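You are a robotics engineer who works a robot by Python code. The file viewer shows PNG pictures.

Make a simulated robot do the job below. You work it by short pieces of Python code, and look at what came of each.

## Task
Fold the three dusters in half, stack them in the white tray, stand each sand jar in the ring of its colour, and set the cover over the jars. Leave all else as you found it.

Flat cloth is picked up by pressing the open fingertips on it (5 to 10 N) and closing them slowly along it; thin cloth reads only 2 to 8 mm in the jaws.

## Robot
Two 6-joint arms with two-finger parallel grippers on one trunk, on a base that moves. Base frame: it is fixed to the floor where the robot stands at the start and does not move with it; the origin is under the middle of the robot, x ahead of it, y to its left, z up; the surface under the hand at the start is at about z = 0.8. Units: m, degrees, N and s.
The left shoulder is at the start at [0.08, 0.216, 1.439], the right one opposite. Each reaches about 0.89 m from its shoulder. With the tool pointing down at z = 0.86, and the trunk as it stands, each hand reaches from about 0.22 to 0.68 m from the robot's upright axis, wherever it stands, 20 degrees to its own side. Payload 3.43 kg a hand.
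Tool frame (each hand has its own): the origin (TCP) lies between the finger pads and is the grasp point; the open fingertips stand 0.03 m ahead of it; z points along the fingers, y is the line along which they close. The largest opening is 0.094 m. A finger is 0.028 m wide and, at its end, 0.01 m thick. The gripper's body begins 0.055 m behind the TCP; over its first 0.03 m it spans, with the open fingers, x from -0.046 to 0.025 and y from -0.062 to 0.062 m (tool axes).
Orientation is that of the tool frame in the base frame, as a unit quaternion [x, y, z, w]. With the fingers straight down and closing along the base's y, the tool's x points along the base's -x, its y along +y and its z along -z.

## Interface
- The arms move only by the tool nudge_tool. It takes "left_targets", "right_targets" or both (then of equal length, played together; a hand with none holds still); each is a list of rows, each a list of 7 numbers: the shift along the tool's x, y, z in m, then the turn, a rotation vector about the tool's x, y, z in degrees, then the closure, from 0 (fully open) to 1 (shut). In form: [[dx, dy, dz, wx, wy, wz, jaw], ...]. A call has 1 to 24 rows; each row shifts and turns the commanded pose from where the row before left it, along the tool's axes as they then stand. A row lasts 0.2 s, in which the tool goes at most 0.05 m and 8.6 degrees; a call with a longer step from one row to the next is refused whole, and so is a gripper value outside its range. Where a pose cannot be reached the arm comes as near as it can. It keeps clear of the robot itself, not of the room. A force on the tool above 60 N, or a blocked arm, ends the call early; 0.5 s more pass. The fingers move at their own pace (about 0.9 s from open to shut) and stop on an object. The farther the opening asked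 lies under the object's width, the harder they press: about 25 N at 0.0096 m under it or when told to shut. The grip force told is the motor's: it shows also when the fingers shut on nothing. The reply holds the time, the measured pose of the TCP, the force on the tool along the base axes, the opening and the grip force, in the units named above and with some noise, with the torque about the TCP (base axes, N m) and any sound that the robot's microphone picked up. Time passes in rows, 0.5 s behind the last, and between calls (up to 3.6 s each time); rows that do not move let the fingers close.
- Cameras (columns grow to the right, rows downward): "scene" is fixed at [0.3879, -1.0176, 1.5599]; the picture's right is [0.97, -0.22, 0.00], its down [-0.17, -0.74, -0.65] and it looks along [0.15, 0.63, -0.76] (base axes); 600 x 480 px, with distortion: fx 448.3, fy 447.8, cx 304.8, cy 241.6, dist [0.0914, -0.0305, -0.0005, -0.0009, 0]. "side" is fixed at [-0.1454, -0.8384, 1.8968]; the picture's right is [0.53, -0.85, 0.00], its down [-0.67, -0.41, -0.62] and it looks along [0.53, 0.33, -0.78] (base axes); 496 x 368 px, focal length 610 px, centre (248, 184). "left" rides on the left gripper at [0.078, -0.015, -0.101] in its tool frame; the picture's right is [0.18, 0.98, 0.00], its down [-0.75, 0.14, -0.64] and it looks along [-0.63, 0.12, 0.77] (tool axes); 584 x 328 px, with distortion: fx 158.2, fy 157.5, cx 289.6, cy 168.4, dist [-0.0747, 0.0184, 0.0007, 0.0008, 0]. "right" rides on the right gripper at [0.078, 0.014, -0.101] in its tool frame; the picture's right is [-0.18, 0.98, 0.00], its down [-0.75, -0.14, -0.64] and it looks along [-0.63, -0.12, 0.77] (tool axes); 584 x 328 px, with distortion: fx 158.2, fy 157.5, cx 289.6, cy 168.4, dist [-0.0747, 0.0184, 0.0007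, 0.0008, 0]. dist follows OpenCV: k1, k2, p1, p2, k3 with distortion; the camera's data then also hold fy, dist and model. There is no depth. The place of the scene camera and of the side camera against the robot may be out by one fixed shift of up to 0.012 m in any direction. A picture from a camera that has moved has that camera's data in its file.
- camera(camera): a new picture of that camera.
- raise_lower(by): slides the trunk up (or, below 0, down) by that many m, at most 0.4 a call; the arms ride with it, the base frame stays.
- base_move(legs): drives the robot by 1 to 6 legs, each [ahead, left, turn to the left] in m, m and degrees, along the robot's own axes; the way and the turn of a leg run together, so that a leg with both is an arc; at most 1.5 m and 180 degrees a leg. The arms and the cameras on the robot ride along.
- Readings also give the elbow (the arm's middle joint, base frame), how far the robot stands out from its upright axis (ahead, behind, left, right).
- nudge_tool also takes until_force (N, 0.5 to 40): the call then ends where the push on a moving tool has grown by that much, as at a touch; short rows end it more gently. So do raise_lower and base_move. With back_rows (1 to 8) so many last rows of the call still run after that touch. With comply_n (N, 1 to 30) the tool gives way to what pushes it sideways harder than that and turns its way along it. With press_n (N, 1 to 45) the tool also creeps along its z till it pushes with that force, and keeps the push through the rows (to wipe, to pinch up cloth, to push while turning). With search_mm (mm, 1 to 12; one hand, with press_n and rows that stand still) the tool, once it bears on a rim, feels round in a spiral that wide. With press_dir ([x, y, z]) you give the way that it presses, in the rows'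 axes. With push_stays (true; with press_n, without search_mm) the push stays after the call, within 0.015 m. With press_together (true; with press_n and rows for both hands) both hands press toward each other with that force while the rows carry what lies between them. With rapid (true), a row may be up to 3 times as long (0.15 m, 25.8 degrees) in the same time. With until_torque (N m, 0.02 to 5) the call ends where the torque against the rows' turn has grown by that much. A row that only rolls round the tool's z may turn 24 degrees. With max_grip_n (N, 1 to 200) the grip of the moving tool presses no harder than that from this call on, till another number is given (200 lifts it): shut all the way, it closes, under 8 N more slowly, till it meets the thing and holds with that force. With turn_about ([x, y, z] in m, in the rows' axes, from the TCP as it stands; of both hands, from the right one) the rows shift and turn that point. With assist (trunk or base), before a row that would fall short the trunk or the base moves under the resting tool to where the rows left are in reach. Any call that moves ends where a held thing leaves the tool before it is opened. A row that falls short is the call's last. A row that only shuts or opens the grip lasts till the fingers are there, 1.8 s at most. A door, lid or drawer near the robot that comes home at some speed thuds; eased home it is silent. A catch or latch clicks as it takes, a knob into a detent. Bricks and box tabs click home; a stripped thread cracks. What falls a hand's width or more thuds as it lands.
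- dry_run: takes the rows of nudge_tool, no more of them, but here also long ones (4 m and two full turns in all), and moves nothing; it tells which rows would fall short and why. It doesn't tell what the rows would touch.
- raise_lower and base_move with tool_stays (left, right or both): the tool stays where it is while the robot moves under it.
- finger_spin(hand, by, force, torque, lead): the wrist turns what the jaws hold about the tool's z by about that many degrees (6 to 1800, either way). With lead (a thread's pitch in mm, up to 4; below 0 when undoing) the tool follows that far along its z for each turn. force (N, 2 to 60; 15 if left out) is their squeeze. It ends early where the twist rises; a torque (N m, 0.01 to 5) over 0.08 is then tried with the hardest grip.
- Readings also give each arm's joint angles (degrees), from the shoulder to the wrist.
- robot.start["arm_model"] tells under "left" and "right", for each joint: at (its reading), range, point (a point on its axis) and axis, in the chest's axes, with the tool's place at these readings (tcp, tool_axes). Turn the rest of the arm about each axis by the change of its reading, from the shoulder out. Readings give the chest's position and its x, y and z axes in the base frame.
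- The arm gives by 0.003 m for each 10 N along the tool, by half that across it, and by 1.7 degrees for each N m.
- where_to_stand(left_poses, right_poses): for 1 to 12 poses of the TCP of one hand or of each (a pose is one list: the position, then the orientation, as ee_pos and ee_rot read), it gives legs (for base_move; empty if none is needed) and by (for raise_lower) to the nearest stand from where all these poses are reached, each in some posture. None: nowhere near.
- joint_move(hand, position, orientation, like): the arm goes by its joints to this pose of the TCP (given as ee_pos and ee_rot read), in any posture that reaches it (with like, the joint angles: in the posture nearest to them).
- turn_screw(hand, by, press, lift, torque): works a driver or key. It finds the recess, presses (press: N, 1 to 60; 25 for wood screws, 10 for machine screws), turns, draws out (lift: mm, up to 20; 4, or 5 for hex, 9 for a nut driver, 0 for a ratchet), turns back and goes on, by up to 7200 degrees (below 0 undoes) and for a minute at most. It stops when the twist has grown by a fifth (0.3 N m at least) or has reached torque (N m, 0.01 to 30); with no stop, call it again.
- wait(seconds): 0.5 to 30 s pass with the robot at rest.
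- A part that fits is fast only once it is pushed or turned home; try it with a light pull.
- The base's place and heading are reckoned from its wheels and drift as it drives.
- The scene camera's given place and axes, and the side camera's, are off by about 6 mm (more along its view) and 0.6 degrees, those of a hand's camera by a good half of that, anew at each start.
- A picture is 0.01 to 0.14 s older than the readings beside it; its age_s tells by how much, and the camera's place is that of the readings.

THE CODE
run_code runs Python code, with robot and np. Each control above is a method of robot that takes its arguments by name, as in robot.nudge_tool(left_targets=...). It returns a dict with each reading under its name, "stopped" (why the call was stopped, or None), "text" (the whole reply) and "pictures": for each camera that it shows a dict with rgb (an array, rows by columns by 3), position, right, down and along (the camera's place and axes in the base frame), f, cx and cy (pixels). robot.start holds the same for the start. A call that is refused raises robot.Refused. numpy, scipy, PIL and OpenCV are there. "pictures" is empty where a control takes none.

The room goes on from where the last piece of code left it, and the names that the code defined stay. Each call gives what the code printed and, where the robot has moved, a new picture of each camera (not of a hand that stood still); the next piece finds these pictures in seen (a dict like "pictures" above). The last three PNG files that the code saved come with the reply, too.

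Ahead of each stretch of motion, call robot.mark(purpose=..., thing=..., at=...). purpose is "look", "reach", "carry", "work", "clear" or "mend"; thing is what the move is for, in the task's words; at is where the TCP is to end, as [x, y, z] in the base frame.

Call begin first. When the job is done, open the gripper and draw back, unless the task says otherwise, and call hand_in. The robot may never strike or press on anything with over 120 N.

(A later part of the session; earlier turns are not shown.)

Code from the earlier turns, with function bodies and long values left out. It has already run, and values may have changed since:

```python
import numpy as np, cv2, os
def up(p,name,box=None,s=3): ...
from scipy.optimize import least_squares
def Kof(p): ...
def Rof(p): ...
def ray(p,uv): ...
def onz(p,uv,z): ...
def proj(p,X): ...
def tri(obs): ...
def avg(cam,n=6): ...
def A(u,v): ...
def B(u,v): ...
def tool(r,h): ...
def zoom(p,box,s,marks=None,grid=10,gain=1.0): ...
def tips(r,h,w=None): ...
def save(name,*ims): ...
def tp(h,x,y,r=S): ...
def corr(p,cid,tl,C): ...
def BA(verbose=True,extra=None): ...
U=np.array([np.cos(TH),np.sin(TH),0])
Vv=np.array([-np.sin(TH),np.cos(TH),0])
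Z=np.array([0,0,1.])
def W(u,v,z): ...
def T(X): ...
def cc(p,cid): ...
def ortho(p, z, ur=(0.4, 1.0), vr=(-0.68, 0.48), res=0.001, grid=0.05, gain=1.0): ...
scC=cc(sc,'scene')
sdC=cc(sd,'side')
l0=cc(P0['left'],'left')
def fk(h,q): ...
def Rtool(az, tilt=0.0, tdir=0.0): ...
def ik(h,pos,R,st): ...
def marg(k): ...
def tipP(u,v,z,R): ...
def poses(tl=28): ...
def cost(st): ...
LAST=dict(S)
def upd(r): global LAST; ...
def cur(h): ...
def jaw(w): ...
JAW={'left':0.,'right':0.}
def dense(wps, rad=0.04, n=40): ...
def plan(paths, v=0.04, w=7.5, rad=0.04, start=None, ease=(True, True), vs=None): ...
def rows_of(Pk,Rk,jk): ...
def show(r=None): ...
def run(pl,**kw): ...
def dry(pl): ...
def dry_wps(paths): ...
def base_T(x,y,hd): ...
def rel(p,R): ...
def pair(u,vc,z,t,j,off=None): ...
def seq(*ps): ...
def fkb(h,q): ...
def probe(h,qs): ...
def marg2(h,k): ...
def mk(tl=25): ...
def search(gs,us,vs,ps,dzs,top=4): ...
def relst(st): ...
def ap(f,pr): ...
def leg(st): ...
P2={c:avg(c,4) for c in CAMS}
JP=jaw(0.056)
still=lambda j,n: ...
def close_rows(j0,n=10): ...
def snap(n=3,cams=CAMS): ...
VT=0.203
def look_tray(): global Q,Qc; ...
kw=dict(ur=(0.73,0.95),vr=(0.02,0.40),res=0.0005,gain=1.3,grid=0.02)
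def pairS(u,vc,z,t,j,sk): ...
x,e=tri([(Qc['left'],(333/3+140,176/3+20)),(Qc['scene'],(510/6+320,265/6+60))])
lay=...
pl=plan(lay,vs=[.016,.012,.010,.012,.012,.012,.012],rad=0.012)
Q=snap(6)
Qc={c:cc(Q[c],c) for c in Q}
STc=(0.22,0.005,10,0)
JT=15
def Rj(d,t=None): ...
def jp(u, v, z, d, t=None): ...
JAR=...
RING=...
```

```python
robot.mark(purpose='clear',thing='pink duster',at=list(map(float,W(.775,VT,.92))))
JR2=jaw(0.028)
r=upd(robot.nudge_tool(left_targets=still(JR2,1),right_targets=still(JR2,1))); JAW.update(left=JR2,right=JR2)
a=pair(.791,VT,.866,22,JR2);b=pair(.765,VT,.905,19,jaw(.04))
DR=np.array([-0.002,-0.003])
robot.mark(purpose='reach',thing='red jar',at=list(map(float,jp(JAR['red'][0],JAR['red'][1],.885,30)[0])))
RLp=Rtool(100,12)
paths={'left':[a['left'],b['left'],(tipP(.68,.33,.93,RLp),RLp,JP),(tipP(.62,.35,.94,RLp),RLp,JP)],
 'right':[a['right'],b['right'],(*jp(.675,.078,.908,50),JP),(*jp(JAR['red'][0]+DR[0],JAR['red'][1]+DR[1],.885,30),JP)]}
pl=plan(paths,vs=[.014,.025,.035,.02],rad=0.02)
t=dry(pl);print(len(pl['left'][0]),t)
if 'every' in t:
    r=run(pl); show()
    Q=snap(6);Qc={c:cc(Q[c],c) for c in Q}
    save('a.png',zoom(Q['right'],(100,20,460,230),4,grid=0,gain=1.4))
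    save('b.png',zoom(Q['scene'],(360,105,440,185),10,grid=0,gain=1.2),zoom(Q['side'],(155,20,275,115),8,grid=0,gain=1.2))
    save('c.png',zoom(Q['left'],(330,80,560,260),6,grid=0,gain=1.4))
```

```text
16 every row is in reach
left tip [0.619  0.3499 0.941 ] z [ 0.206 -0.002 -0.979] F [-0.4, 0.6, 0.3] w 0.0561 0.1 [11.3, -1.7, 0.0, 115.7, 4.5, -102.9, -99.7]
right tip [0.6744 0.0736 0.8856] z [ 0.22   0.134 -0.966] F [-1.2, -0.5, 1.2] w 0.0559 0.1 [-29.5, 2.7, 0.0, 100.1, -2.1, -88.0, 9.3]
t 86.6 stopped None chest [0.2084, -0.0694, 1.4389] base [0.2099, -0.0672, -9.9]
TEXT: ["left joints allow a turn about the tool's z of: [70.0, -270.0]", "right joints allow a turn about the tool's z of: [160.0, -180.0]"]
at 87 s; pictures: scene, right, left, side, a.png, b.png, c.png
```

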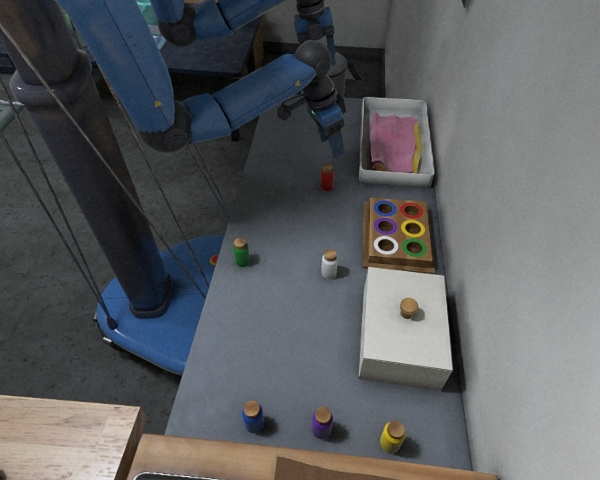

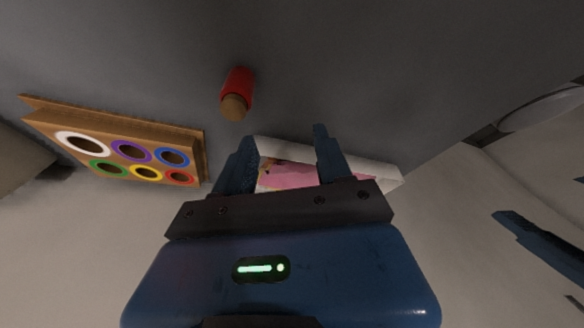

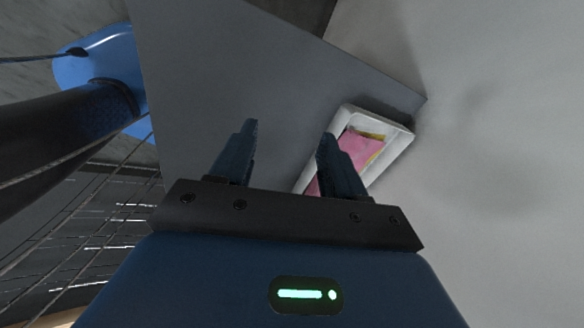

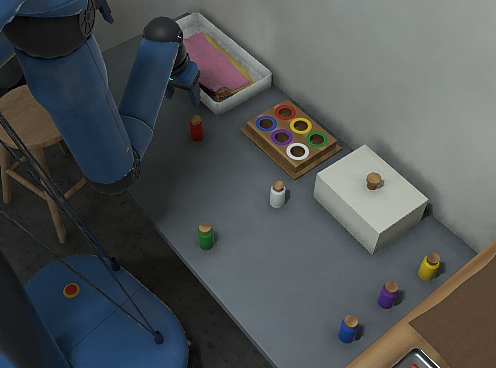

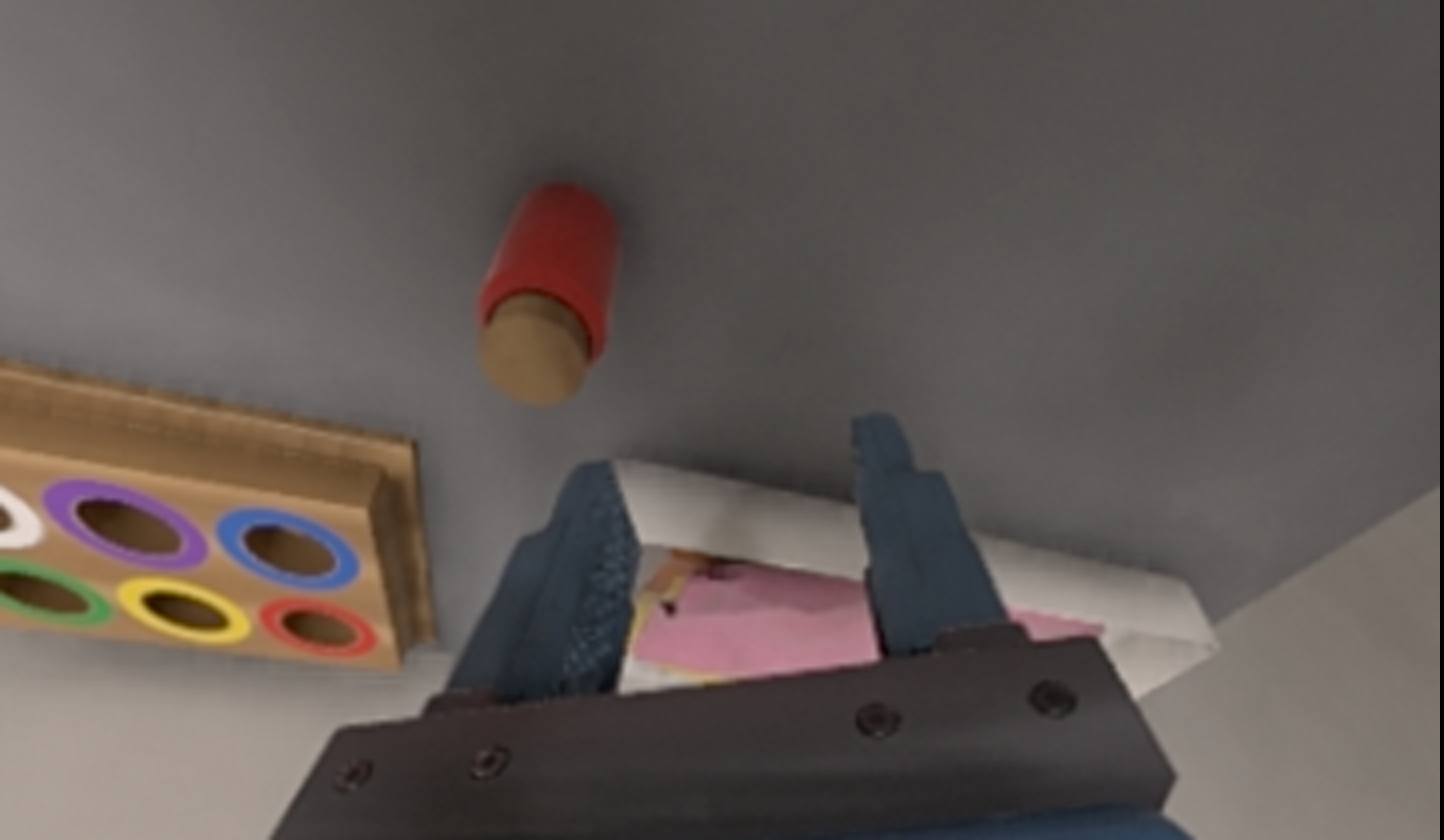

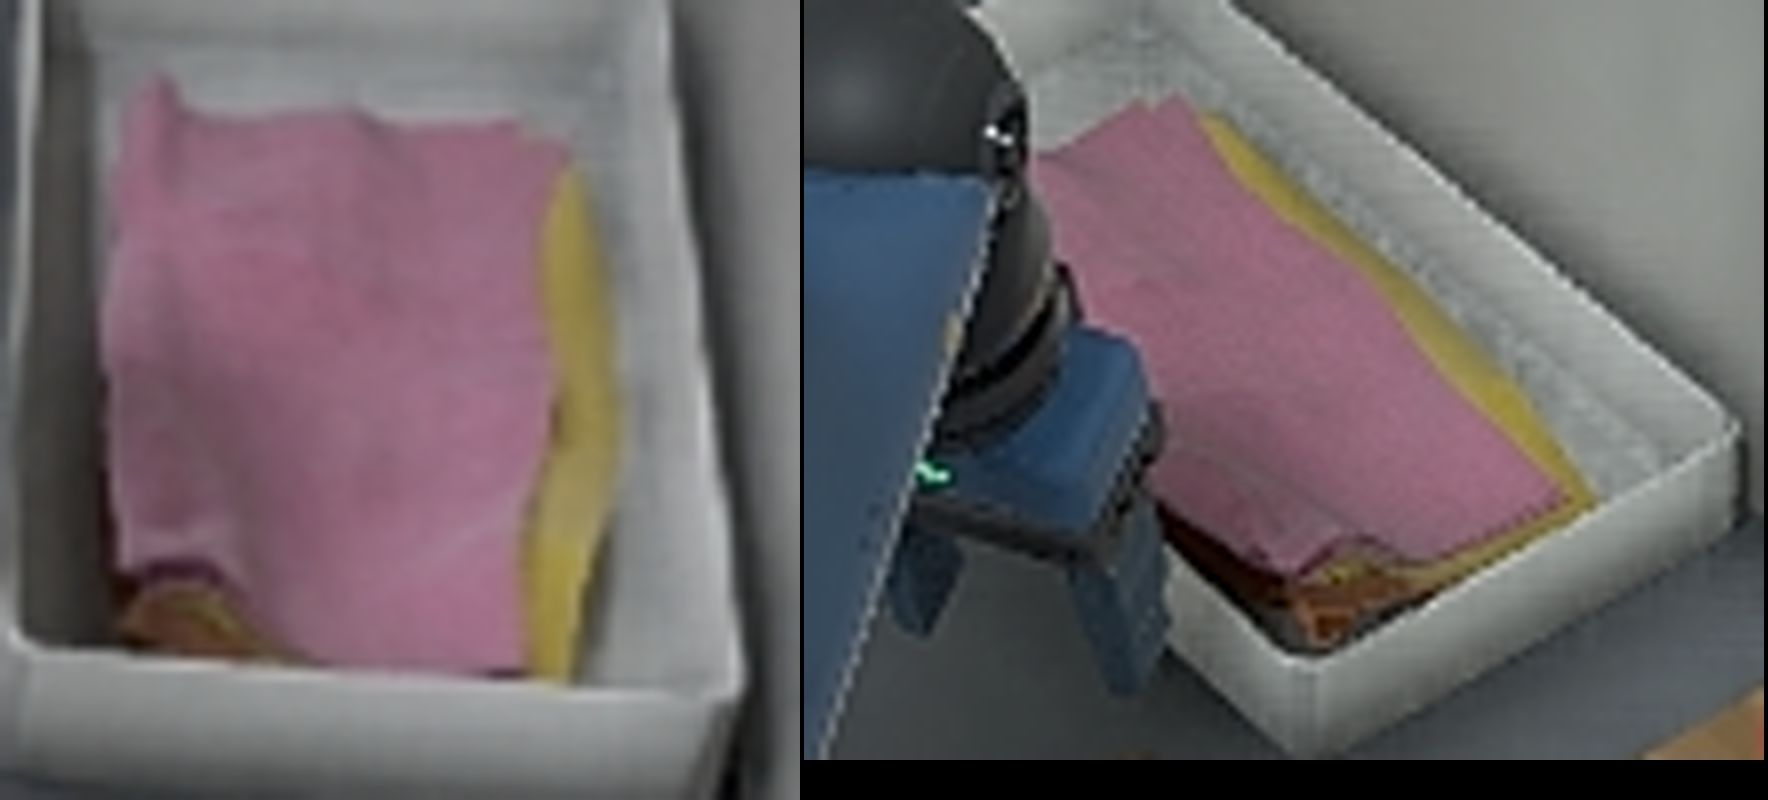

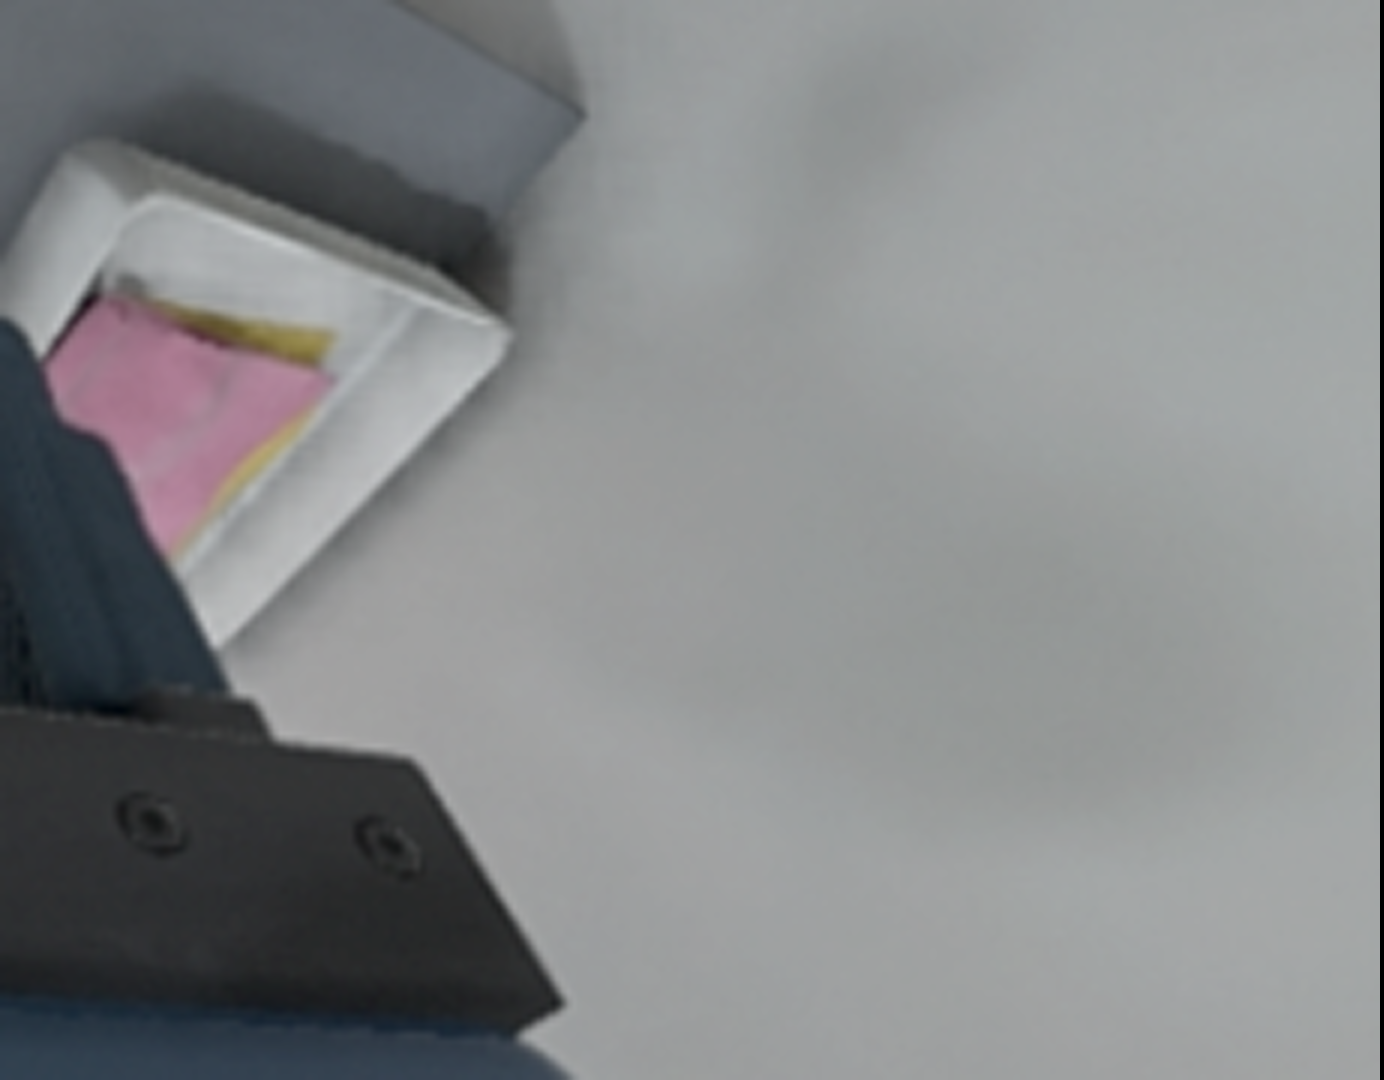

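```python
from scipy.ndimage import map_coordinates, gaussian_filter1d
def samp(p,Xw):
    uv=proj(p,Xw.reshape(-1,3)); im=p['rgb'].astype(float)
    o=np.stack([map_coordinates(im[...,k],[uv[:,1],uv[:,0]],order=3,mode='nearest') for k in range(3)],-1)
    ok=(uv[:,0]>1)&(uv[:,0]<im.shape[1]-2)&(uv[:,1]>1)&(uv[:,1]<im.shape[0]-2)
    return o.reshape(*Xw.shape[:-1],3),ok.reshape(Xw.shape[:-1])
def fit_circle(p,c0,z,r0,dr=0.004,ang=None,fixr=False,it=3,ret=False,mask=None):
    c=np.array(c0[:2],float);r=r0
    th=np.radians(np.arange(0,360,5) if ang is None else ang)
    for k in range(it):
        d=dr if k==0 else min(dr,0.0025)
        rr=r+np.linspace(-d,d,41)
        uu=c[0]+np.cos(th)[:,None]*rr;vv=c[1]+np.sin(th)[:,None]*rr
        Xw=uu[...,None]*U+vv[...,None]*Vv+z*Z
        col,ok=samp(p,Xw)
        g=np.linalg.norm(gaussian_filter1d(col,1.5,axis=1,order=1,mode='nearest'),axis=2)
        i=g.argmax(1);good=ok.all(1)&(i>2)&(i<38)
        if mask is not None:
            uv=proj(p,Xw[:,20]);good&=mask(uv)
        if good.sum()<8: return None
        gm=g.max(1); good&=gm>0.3*np.median(gm[good])
        wgt=np.clip(g-0.6*gm[:,None],0,None)*(np.abs(np.arange(41)[None]-i[:,None])<10); re_=(wgt*rr).sum(1)/np.maximum(wgt.sum(1),1e-9)
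        E=np.stack([c[0]+np.cos(th)*re_,c[1]+np.sin(th)*re_],1)[good]
        f=lambda x:np.hypot(E[:,0]-x[0],E[:,1]-x[1])-(r0 if fixr else x[2])
        s=least_squares(f,[*c,r],loss='cauchy',f_scale=0.0003); c=s.x[:2]; r=r0 if fixr else s.x[2]
    res_=f(s.x)
    out=np.array([*c,r,np.median(np.abs(res_)),(np.abs(res_)<0.0007).sum()])
    return (out,E) if ret else out
VIEWS=[('red_hover',Q['right'],dict(LAST))]
np.set_printoptions(precision=5,suppress=True,linewidth=150)
for nm,p,o in(('scene',scC,(0,0)),('side',sdC,(0,0)),('l0',l0,(0,0)),('right',Qc['right'],DR)):
    print(nm)
    for k,c in RING.items():
        print('  ',k,fit_circle(p,np.array(c)+o,.8316,.026),fit_circle(p,np.array(c)+o,.8316,.017,dr=.003))
x,e=tri([(Qc['right'],(533/4+100-.4,358/4+20-.4)),(Qc['scene'],(327,169)),(Qc['side'],(195.5,119))]);print('red',T(x),e)
print(fit_circle(Qc['right'],T(onz(Qc['right'],(533/4+100-.4,358/4+20-.4),.8636)),.8636,.0115,dr=.003))
kw3=dict(ur=(0.75,0.94),vr=(-0.24,-0.01),res=0.0003,gain=1.2,grid=0.02)
save('a.png',ortho(Qc['right'],0.8316,**kw3),ortho(scC,0.8316,**kw3))
save('b.png',zoom(Q['scene'],(305,150,350,200),14,grid=5),zoom(Q['side'],(175,100,220,150),14,grid=5))
```

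```text
scene
   red [ 0.87322 -0.06885  0.02542  0.00017 65.     ] [ 0.87334 -0.0693   0.01635  0.00025 61.     ]
   green [ 0.87451 -0.18089  0.02534  0.00021 67.     ] [ 0.87459 -0.18105  0.01653  0.00019 72.     ]
   yellow [ 0.87371 -0.12473  0.02606  0.00013 68.     ] [ 0.87388 -0.12484  0.01702  0.00013 72.     ]
   blue [ 0.81307 -0.06914  0.02558  0.00013 71.     ] [ 0.81301 -0.06925  0.016    0.00025 65.     ]
   purple [ 0.81367 -0.12537  0.0256   0.00018 67.     ] [ 0.81372 -0.12545  0.01633  0.00028 65.     ]
   white [ 0.81443 -0.18127  0.02603  0.00012 69.     ] [ 0.8145  -0.18115  0.01705  0.00013 72.     ]
side
   red [ 0.87327 -0.06842  0.02549  0.0002  69.     ] [ 0.87321 -0.06872  0.01607  0.00025 65.     ]
   green [ 0.87466 -0.18053  0.02518  0.00023 64.     ] [ 0.87458 -0.18085  0.01647  0.00026 71.     ]
   yellow [ 0.87393 -0.12472  0.02611  0.00019 65.     ] [ 0.87377 -0.12483  0.01702  0.00016 72.     ]
   blue [ 0.81316 -0.06922  0.02555  0.00015 67.     ] [ 0.81294 -0.06928  0.01611  0.00027 66.     ]
   purple [ 0.81396 -0.12508  0.02549  0.00019 66.     ] [ 0.81387 -0.12542  0.01643  0.00027 61.     ]
   white [ 0.81454 -0.18136  0.02612  0.00015 71.     ] [ 0.8145  -0.18136  0.01706  0.00014 72.     ]
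l0
   red [ 0.87424 -0.06746  0.02535  0.00026 51.     ] [ 0.87367 -0.06764  0.01576  0.00029 46.     ]
   green [ 0.87509 -0.17953  0.02522  0.0005  50.     ] [ 0.87488 -0.17907  0.01629  0.00025 55.     ]
   yellow [ 0.87468 -0.1235   0.02588  0.00023 64.     ] [ 0.87467 -0.12337  0.01667  0.00013 68.     ]
   blue [ 0.81412 -0.06831  0.02545  0.00035 59.     ] [ 0.81419 -0.06821  0.01571  0.00027 69.     ]
   purple [ 0.81485 -0.12422  0.02517  0.0003  53.     ] [ 0.81448 -0.12405  0.01613  0.00026 62.     ]
   white [ 0.81573 -0.18017  0.02571  0.00025 65.     ] [ 0.81586 -0.18004  0.01685  0.00023 69.     ]
right
   red [ 0.87085 -0.07128  0.02549  0.00026 56.     ] [ 0.87071 -0.07132  0.01627  0.00023 63.     ]
   green [ 0.87261 -0.18449  0.02541  0.00049 51.     ] [ 0.87179 -0.18386  0.01634  0.00035 53.     ]
   yellow [ 0.87145 -0.12775  0.02587  0.00025 68.     ] [ 0.8711  -0.12762  0.01694  0.00017 71.     ]
   blue [ 0.81045 -0.07164  0.02581  0.00012 70.     ] [ 0.80989 -0.07138  0.01643  0.00019 58.     ]
   purple [ 0.8112  -0.12807  0.02581  0.00016 63.     ] [ 0.81114 -0.12805  0.0164   0.00023 65.     ]
   white [ 0.81192 -0.18442  0.02596  0.00028 65.     ] [ 0.81162 -0.1843   0.01709  0.00012 70.     ]
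red [0.6716  0.01967 0.86047] [0.0007, 0.0012, 0.0019]
[ 0.6698   0.01995  0.01253  0.0001  63.     ]
at 87 s; pictures: a.png, b.png
```

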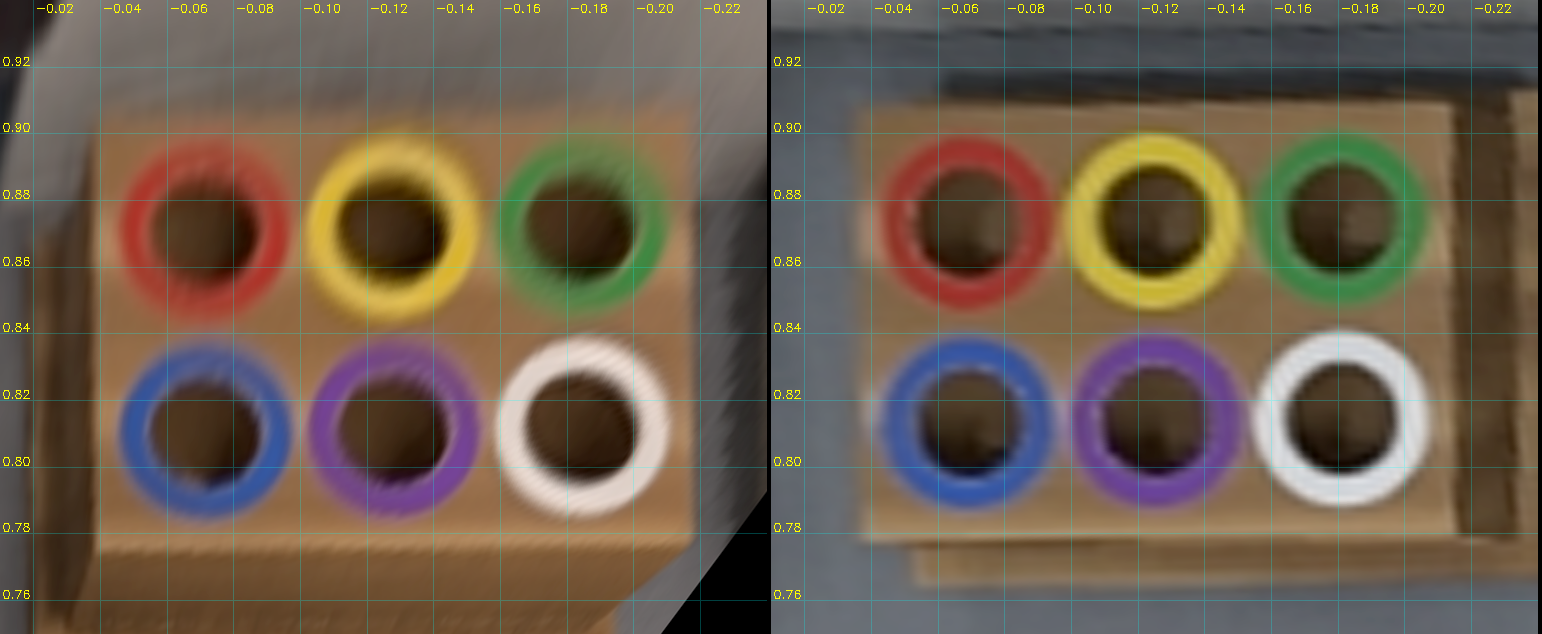

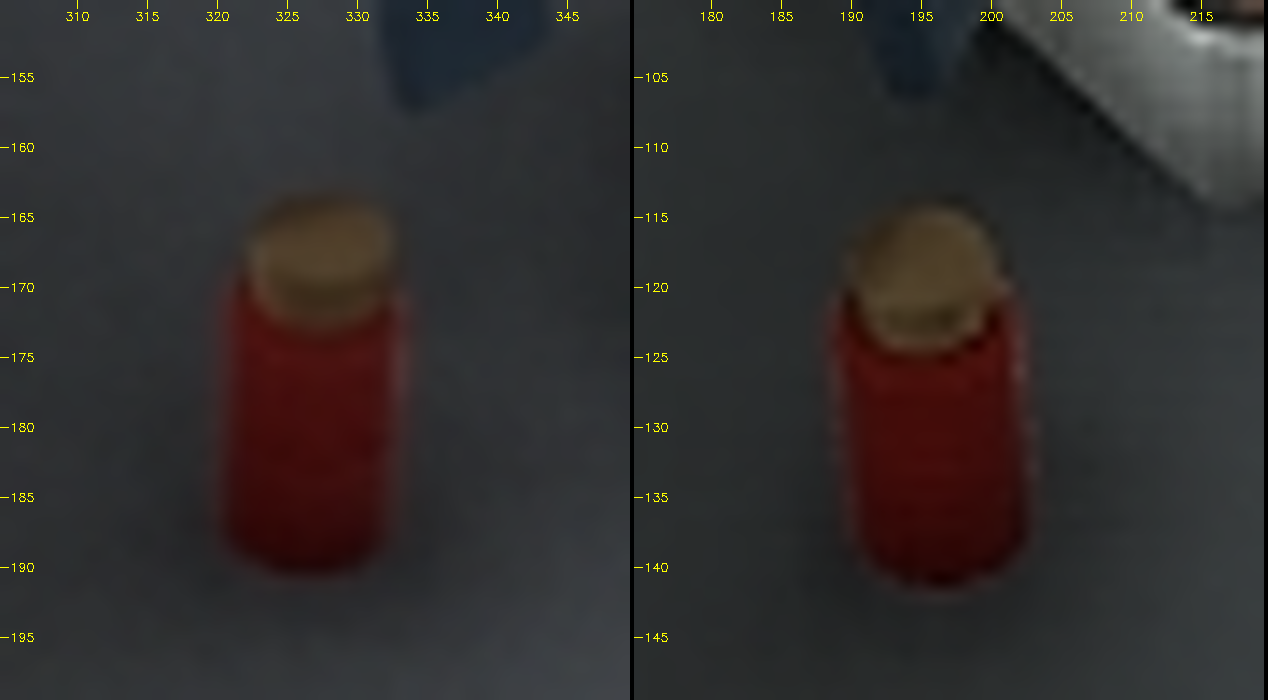

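```python
ZG=0.833
def R1(wps,**k):
    kk={a:k.pop(a) for a in list(k) if a in('v','vs','rad','w','ease')}
    pl=plan({'right':wps},**kk)
    for i in range(len(pl['right'][0])):
        m=marg2('right',ik('right',pl['right'][0][i],pl['right'][1][i],(0.22,0.005,10,LAST['chest position'][2]-1.439)))
        if m<0: print('WARN margin',i,m)
    return run(pl,**k)
def shR():
    r=LAST;p,R=tool(r,'right'); print('tip',T(p+0.03*R[:,2]),'F',r['right_wrist_force'],'Tq',r['right_ft_torque'],'w',r['right_grip_width'],r['right_grasp_force'],'t',r['t'],'stopped',r['stopped'],'chest z',r['chest position'][2])
    extra=[l for l in r['text'].split('\n') if not any(l.startswith(k) for k in('t:','left','right_','right joints','trunk travel','robot x','stands out','chest '))]
    if extra: print('TEXT:',extra)
def rv(name,n=5):
    p=avg('right',n); VIEWS.append((name,p,dict(LAST))); return cc(p,'right')
u,v,d=.6698,.020,20
robot.mark(purpose='reach',thing='red jar',at=list(map(float,jp(u,v,ZG,d)[0])))
r=R1([(*jp(u,v,.882,d),JP),(*jp(u,v,ZG,d),JP)],vs=[.025,.015],rad=0.012); shR()
p=rv('red_open')
print(fit_circle(p,(u,v),.8636,.0125,dr=.003))
def circ(u,v,z,r,n=48): th=np.linspace(0,2*np.pi,n,endpoint=False); return np.array([W(u+r*np.cos(a),v+r*np.sin(a),z) for a in th])
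save('a.png',zoom(p,(220,80,360,210),7,np.vstack([proj(p,circ(u,v,.80,.0152)),proj(p,circ(u,v,.8636,.0125)),proj(p,circ(u,v,.85,.0152))]),gain=1.6))
```

```text
tip [0.67195 0.0204  0.83333] F [-0.1, 0.1, 0.9] Tq [-0.17, 0.19, -0.08] w 0.0559 0.0 t 88.5 stopped None chest z 1.4389
[ 0.67113  0.02083  0.01255  0.00022 57.     ]
at 88 s; pictures: scene, right, side, a.png
```

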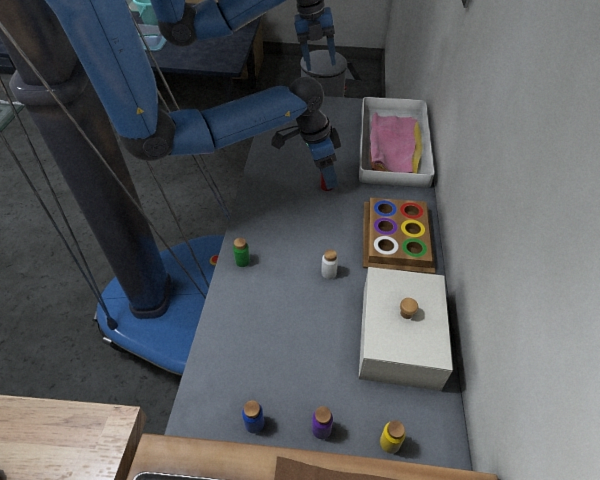

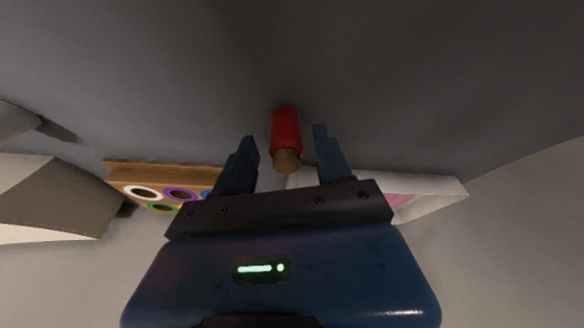

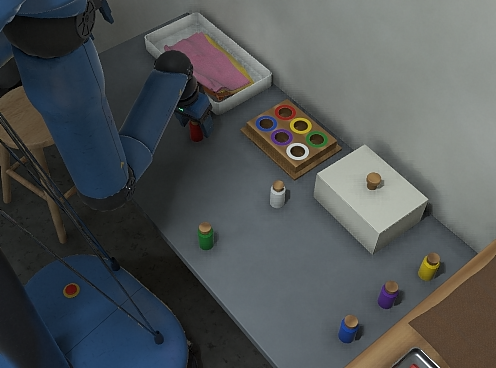

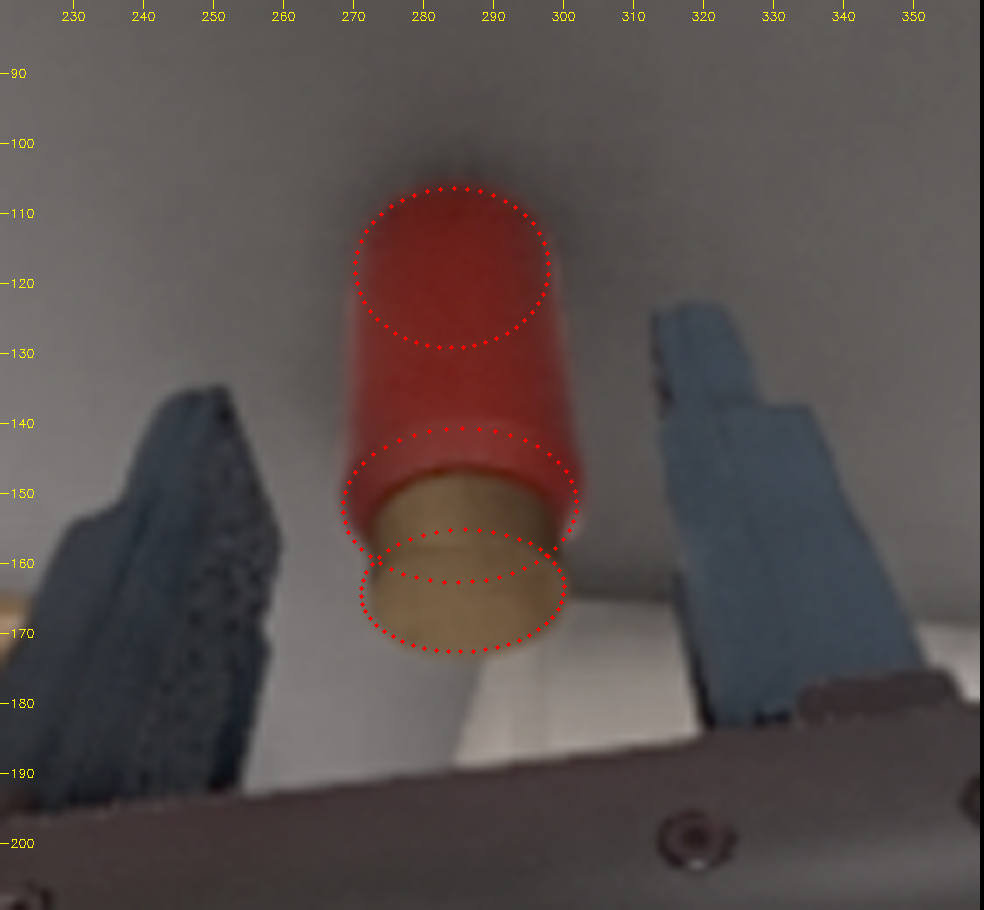

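```python
JG=jaw(0.021)
def grip(j,n=1):
    r=upd(robot.nudge_tool(right_targets=still(j,n))); JAW['right']=j; return r
r=grip(JG); shR()
p=rv('red_held',8)
ck=fit_circle(p,(u,v),.8636,.0125,dr=.003);print('cork',ck)
bt=fit_circle(p,(u,v),.8005,.015,dr=.003,ang=np.arange(110,251,4)+d,fixr=True);print('bottom',bt)
save('a.png',zoom(p,(220,80,360,210),7,np.vstack([proj(p,circ(*bt[:2],.8005,.015)),proj(p,circ(*ck[:2],.8636,.0125))]),gain=1.6))
for nm,pp,_ in VIEWS:
    q=cc(pp,'right'); print(nm,T(q['position']),[fit_circle(q,(u,v),z,.0125,dr=.003)[:3] for z in(.8625,.8636,.865)])
```

```text
tip [0.6721  0.02056 0.83293] F [0.1, 0.1, 0.9] Tq [-0.18, 0.23, -0.11] w 0.0309 24.9 t 89.2 stopped None chest z 1.4389
cork [ 0.67248  0.01894  0.01248  0.00021 59.     ]
bottom [ 0.66879  0.01938  0.015    0.00013 36.     ]
red_hover [0.57058 0.0348  0.9981 ] [array([0.67062, 0.01984, 0.01263]), array([0.6698 , 0.01995, 0.01253]), array([0.66877, 0.0201 , 0.0124 ])]
red_open [0.56211 0.0013  0.94515] [array([0.67261, 0.0211 , 0.01272]), array([0.67113, 0.02083, 0.01255]), array([0.66925, 0.0205 , 0.01234])]
red_held [0.5623  0.00137 0.94475] [array([0.67397, 0.01918, 0.01265]), array([0.67248, 0.01894, 0.01248]), array([0.67058, 0.01864, 0.01226])]
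at 89 s; pictures: scene, right, side, a.png
```

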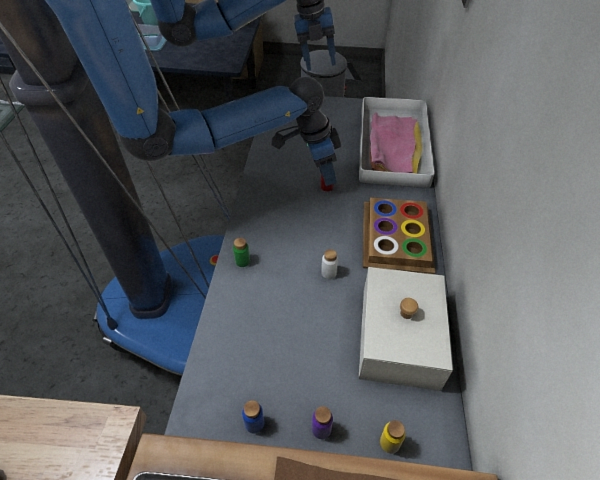

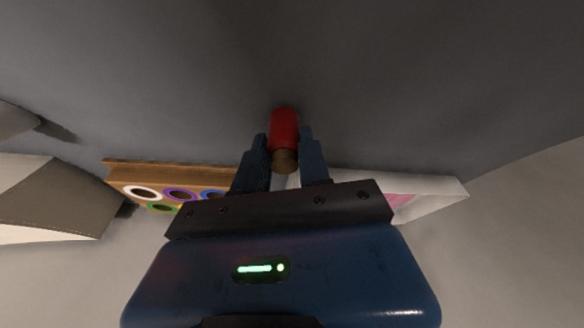

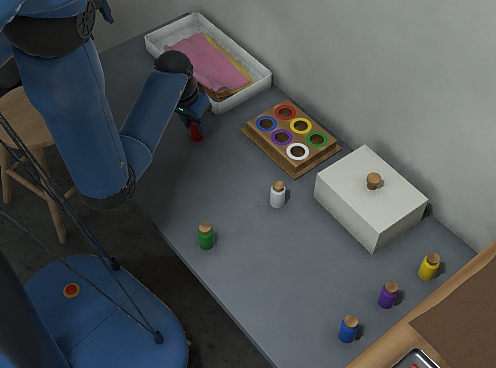

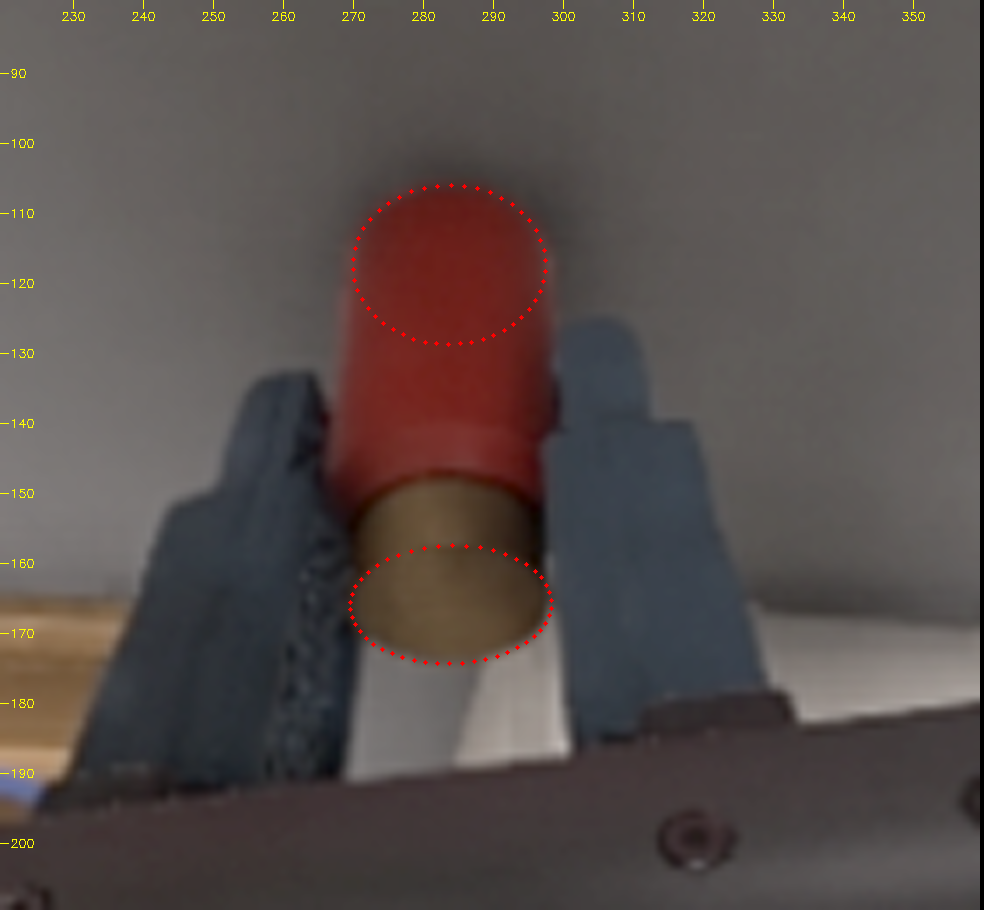

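```python
RINGT={k:np.array(c) for k,c in {'red':(.8707,-.0715),'yellow':(.8713,-.1276),'green':(.8720,-.1837),'blue':(.8105,-.0720),'purple':(.8112,-.1281),'white':(.8119,-.1842)}.items()}
ZR=0.8316
def inhand(b3):
    p_,R_=cur('right'); return R_.T@(W(*b3)-p_)
def place(off,u,v,zb,d,t=None):
    R=Rj(d,t); return W(u,v,zb)-R@off,R
OFFJ=inhand((.6692,.0194,.8005)); print(OFFJ)
c=RINGT['red']
robot.mark(purpose='carry',thing='red jar to the red ring',at=list(map(float,place(OFFJ,*c,.809,0)[0])))
r=R1([(*place(OFFJ,.672,.018,.857,20),JG),(*place(OFFJ,c[0]-.005,c[1]+.002,.86,0),JG),(*place(OFFJ,*c,.840,0),JG)],vs=[.02,.035,.012],rad=0.025); shR()
p=rv('red_pre',8)
p_,R_=cur('right'); b=T(p_+R_@OFFJ); print('foot by arm',b)
print('foot seen',fit_circle(p,b,b[2],.0155,dr=.003,ang=np.arange(110,251,4),fixr=True))
for k,c_ in RINGT.items(): print(k,fit_circle(p,c_,ZR,.0257),fit_circle(p,c_,ZR,.0165,dr=.003))
save('a.png',zoom(p,(180,40,360,180),7,np.vstack([proj(p,circ(*b,.0155)),proj(p,circ(*c,ZR,.0165)),proj(p,circ(*c,ZR,.0257))]),gain=1.3))
```

```text
[0.01144 0.00004 0.06051]
tip [ 0.87385 -0.07109  0.87273] F [-1.1, 0.0, 0.7] Tq [-0.06, 0.01, -0.13] w 0.0309 24.5 t 91.9 stopped None chest z 1.4389
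foot by arm [ 0.87071 -0.07103  0.8403 ]
foot seen [ 0.87089 -0.0711   0.0155   0.00037 27.     ]
red [ 0.87018 -0.06972  0.02604  0.00011 53.     ] [ 0.87011 -0.06966  0.01693  0.00013 41.     ]
yellow [ 0.8704  -0.12608  0.02618  0.00007 72.     ] [ 0.87044 -0.12582  0.01718  0.00006 72.     ]
green [ 0.87083 -0.18245  0.02561  0.00011 72.     ] [ 0.87086 -0.18214  0.01673  0.00014 72.     ]
blue [ 0.80982 -0.07005  0.02609  0.00004 72.     ] [ 0.80987 -0.06989  0.01694  0.00005 68.     ]
purple [ 0.81024 -0.12651  0.02609  0.00004 72.     ] [ 0.8102  -0.12629  0.01683  0.00006 72.     ]
white [ 0.8107  -0.18294  0.02618  0.00007 72.     ] [ 0.81078 -0.18273  0.01726  0.00006 72.     ]
at 92 s; pictures: scene, right, side, a.png
```

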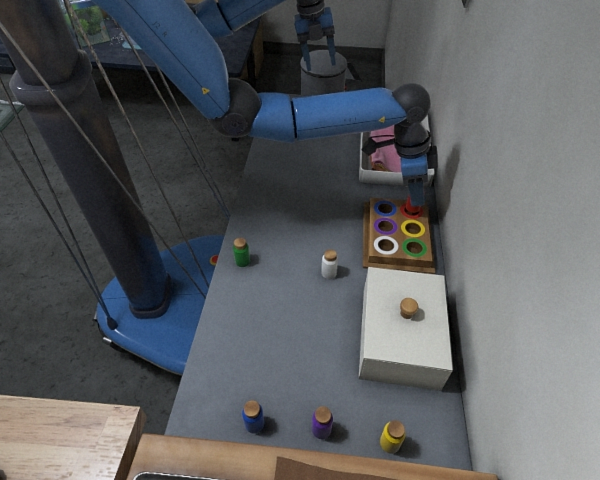

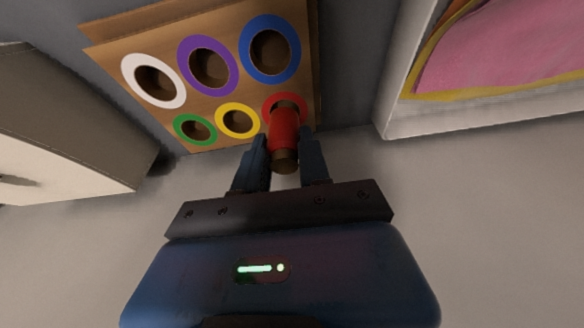

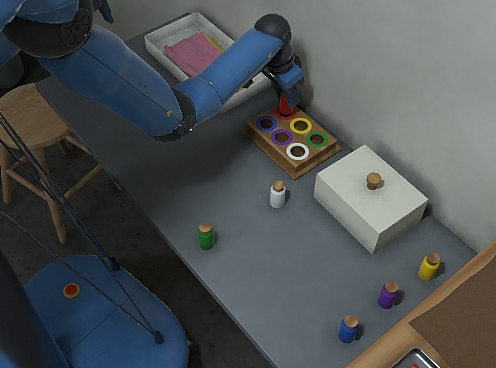

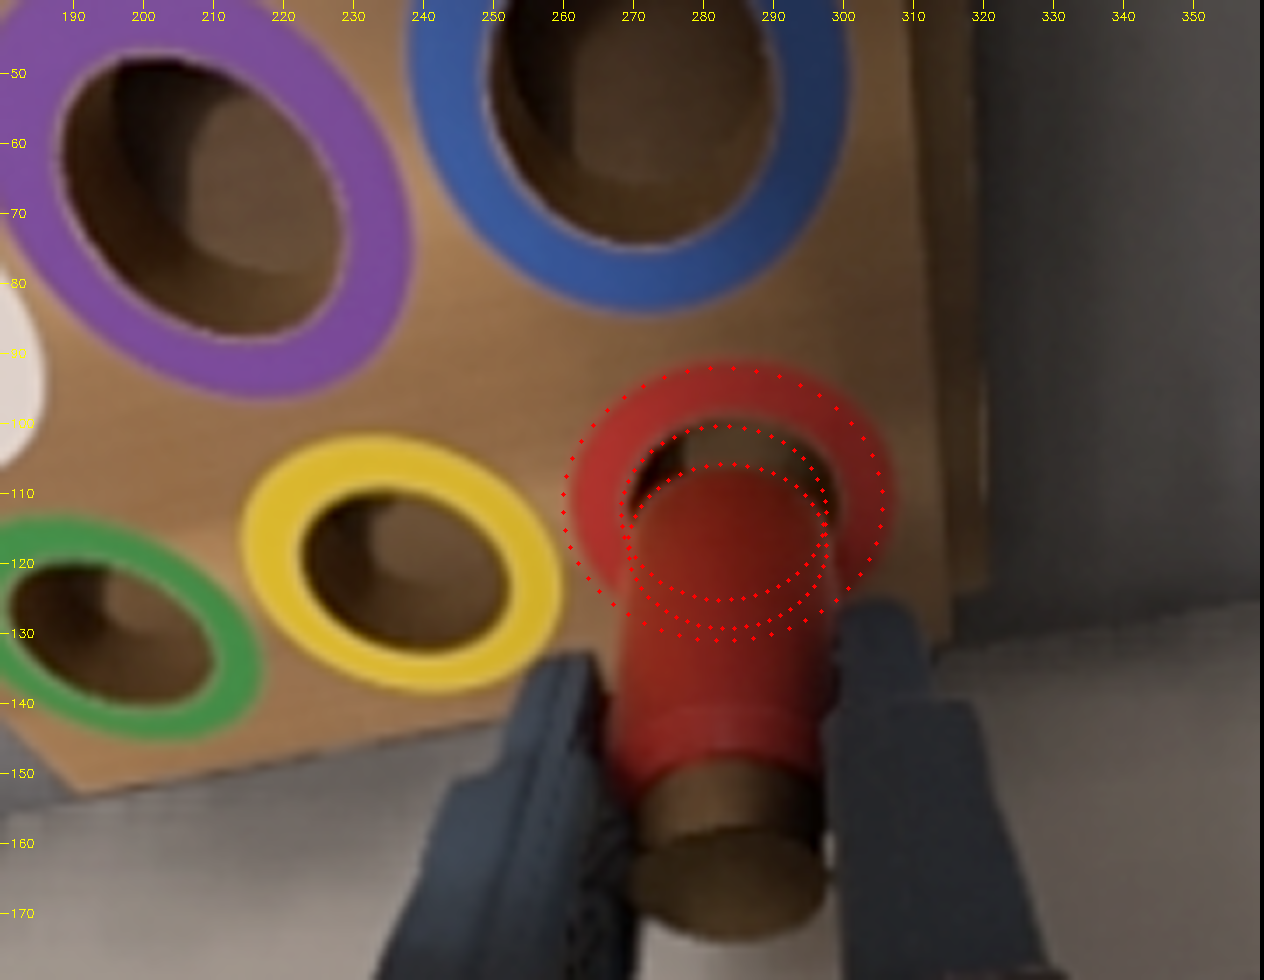

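```python
RINGT={k:np.array(c) for k,c in {'red':(.8701,-.0698),'yellow':(.8705,-.1259),'green':(.8709,-.1820),'blue':(.8098,-.0701),'purple':(.8102,-.1262),'white':(.8107,-.1823)}.items()}
c=RINGT['red']
def foot(): p_,R_=cur('right'); return T(p_+R_@OFFJ)
r=R1([(*place(OFFJ,*c,.837,0),JG),(*place(OFFJ,*c,.804,0),JG)],vs=[.003,.005],rad=0.0,ease=(False,False),until_force=7); shR(); print('foot',foot())
p=rv('red_in',4)
save('a.png',zoom(p,(180,40,360,180),7,gain=1.3))
```

```text
tip [ 0.87398 -0.06986  0.84451] F [-0.3, 0.2, -0.4] Tq [-0.25, -0.02, -0.03] w 0.0307 24.0 t 94.1 stopped stopped in row 8 (right hand): the force on the tool changed by as much as was asked; the commanded pose now lies on the row's line, as far along as the tool got chest z 1.4388
TEXT: ["stopped in row 8 (right hand): the force on the tool changed by as much as was asked; the commanded pose now lies on the row's line, as far along as the tool got"]
foot [ 0.87078 -0.06982  0.81209]
at 94 s; pictures: scene, right, side, a.png
```

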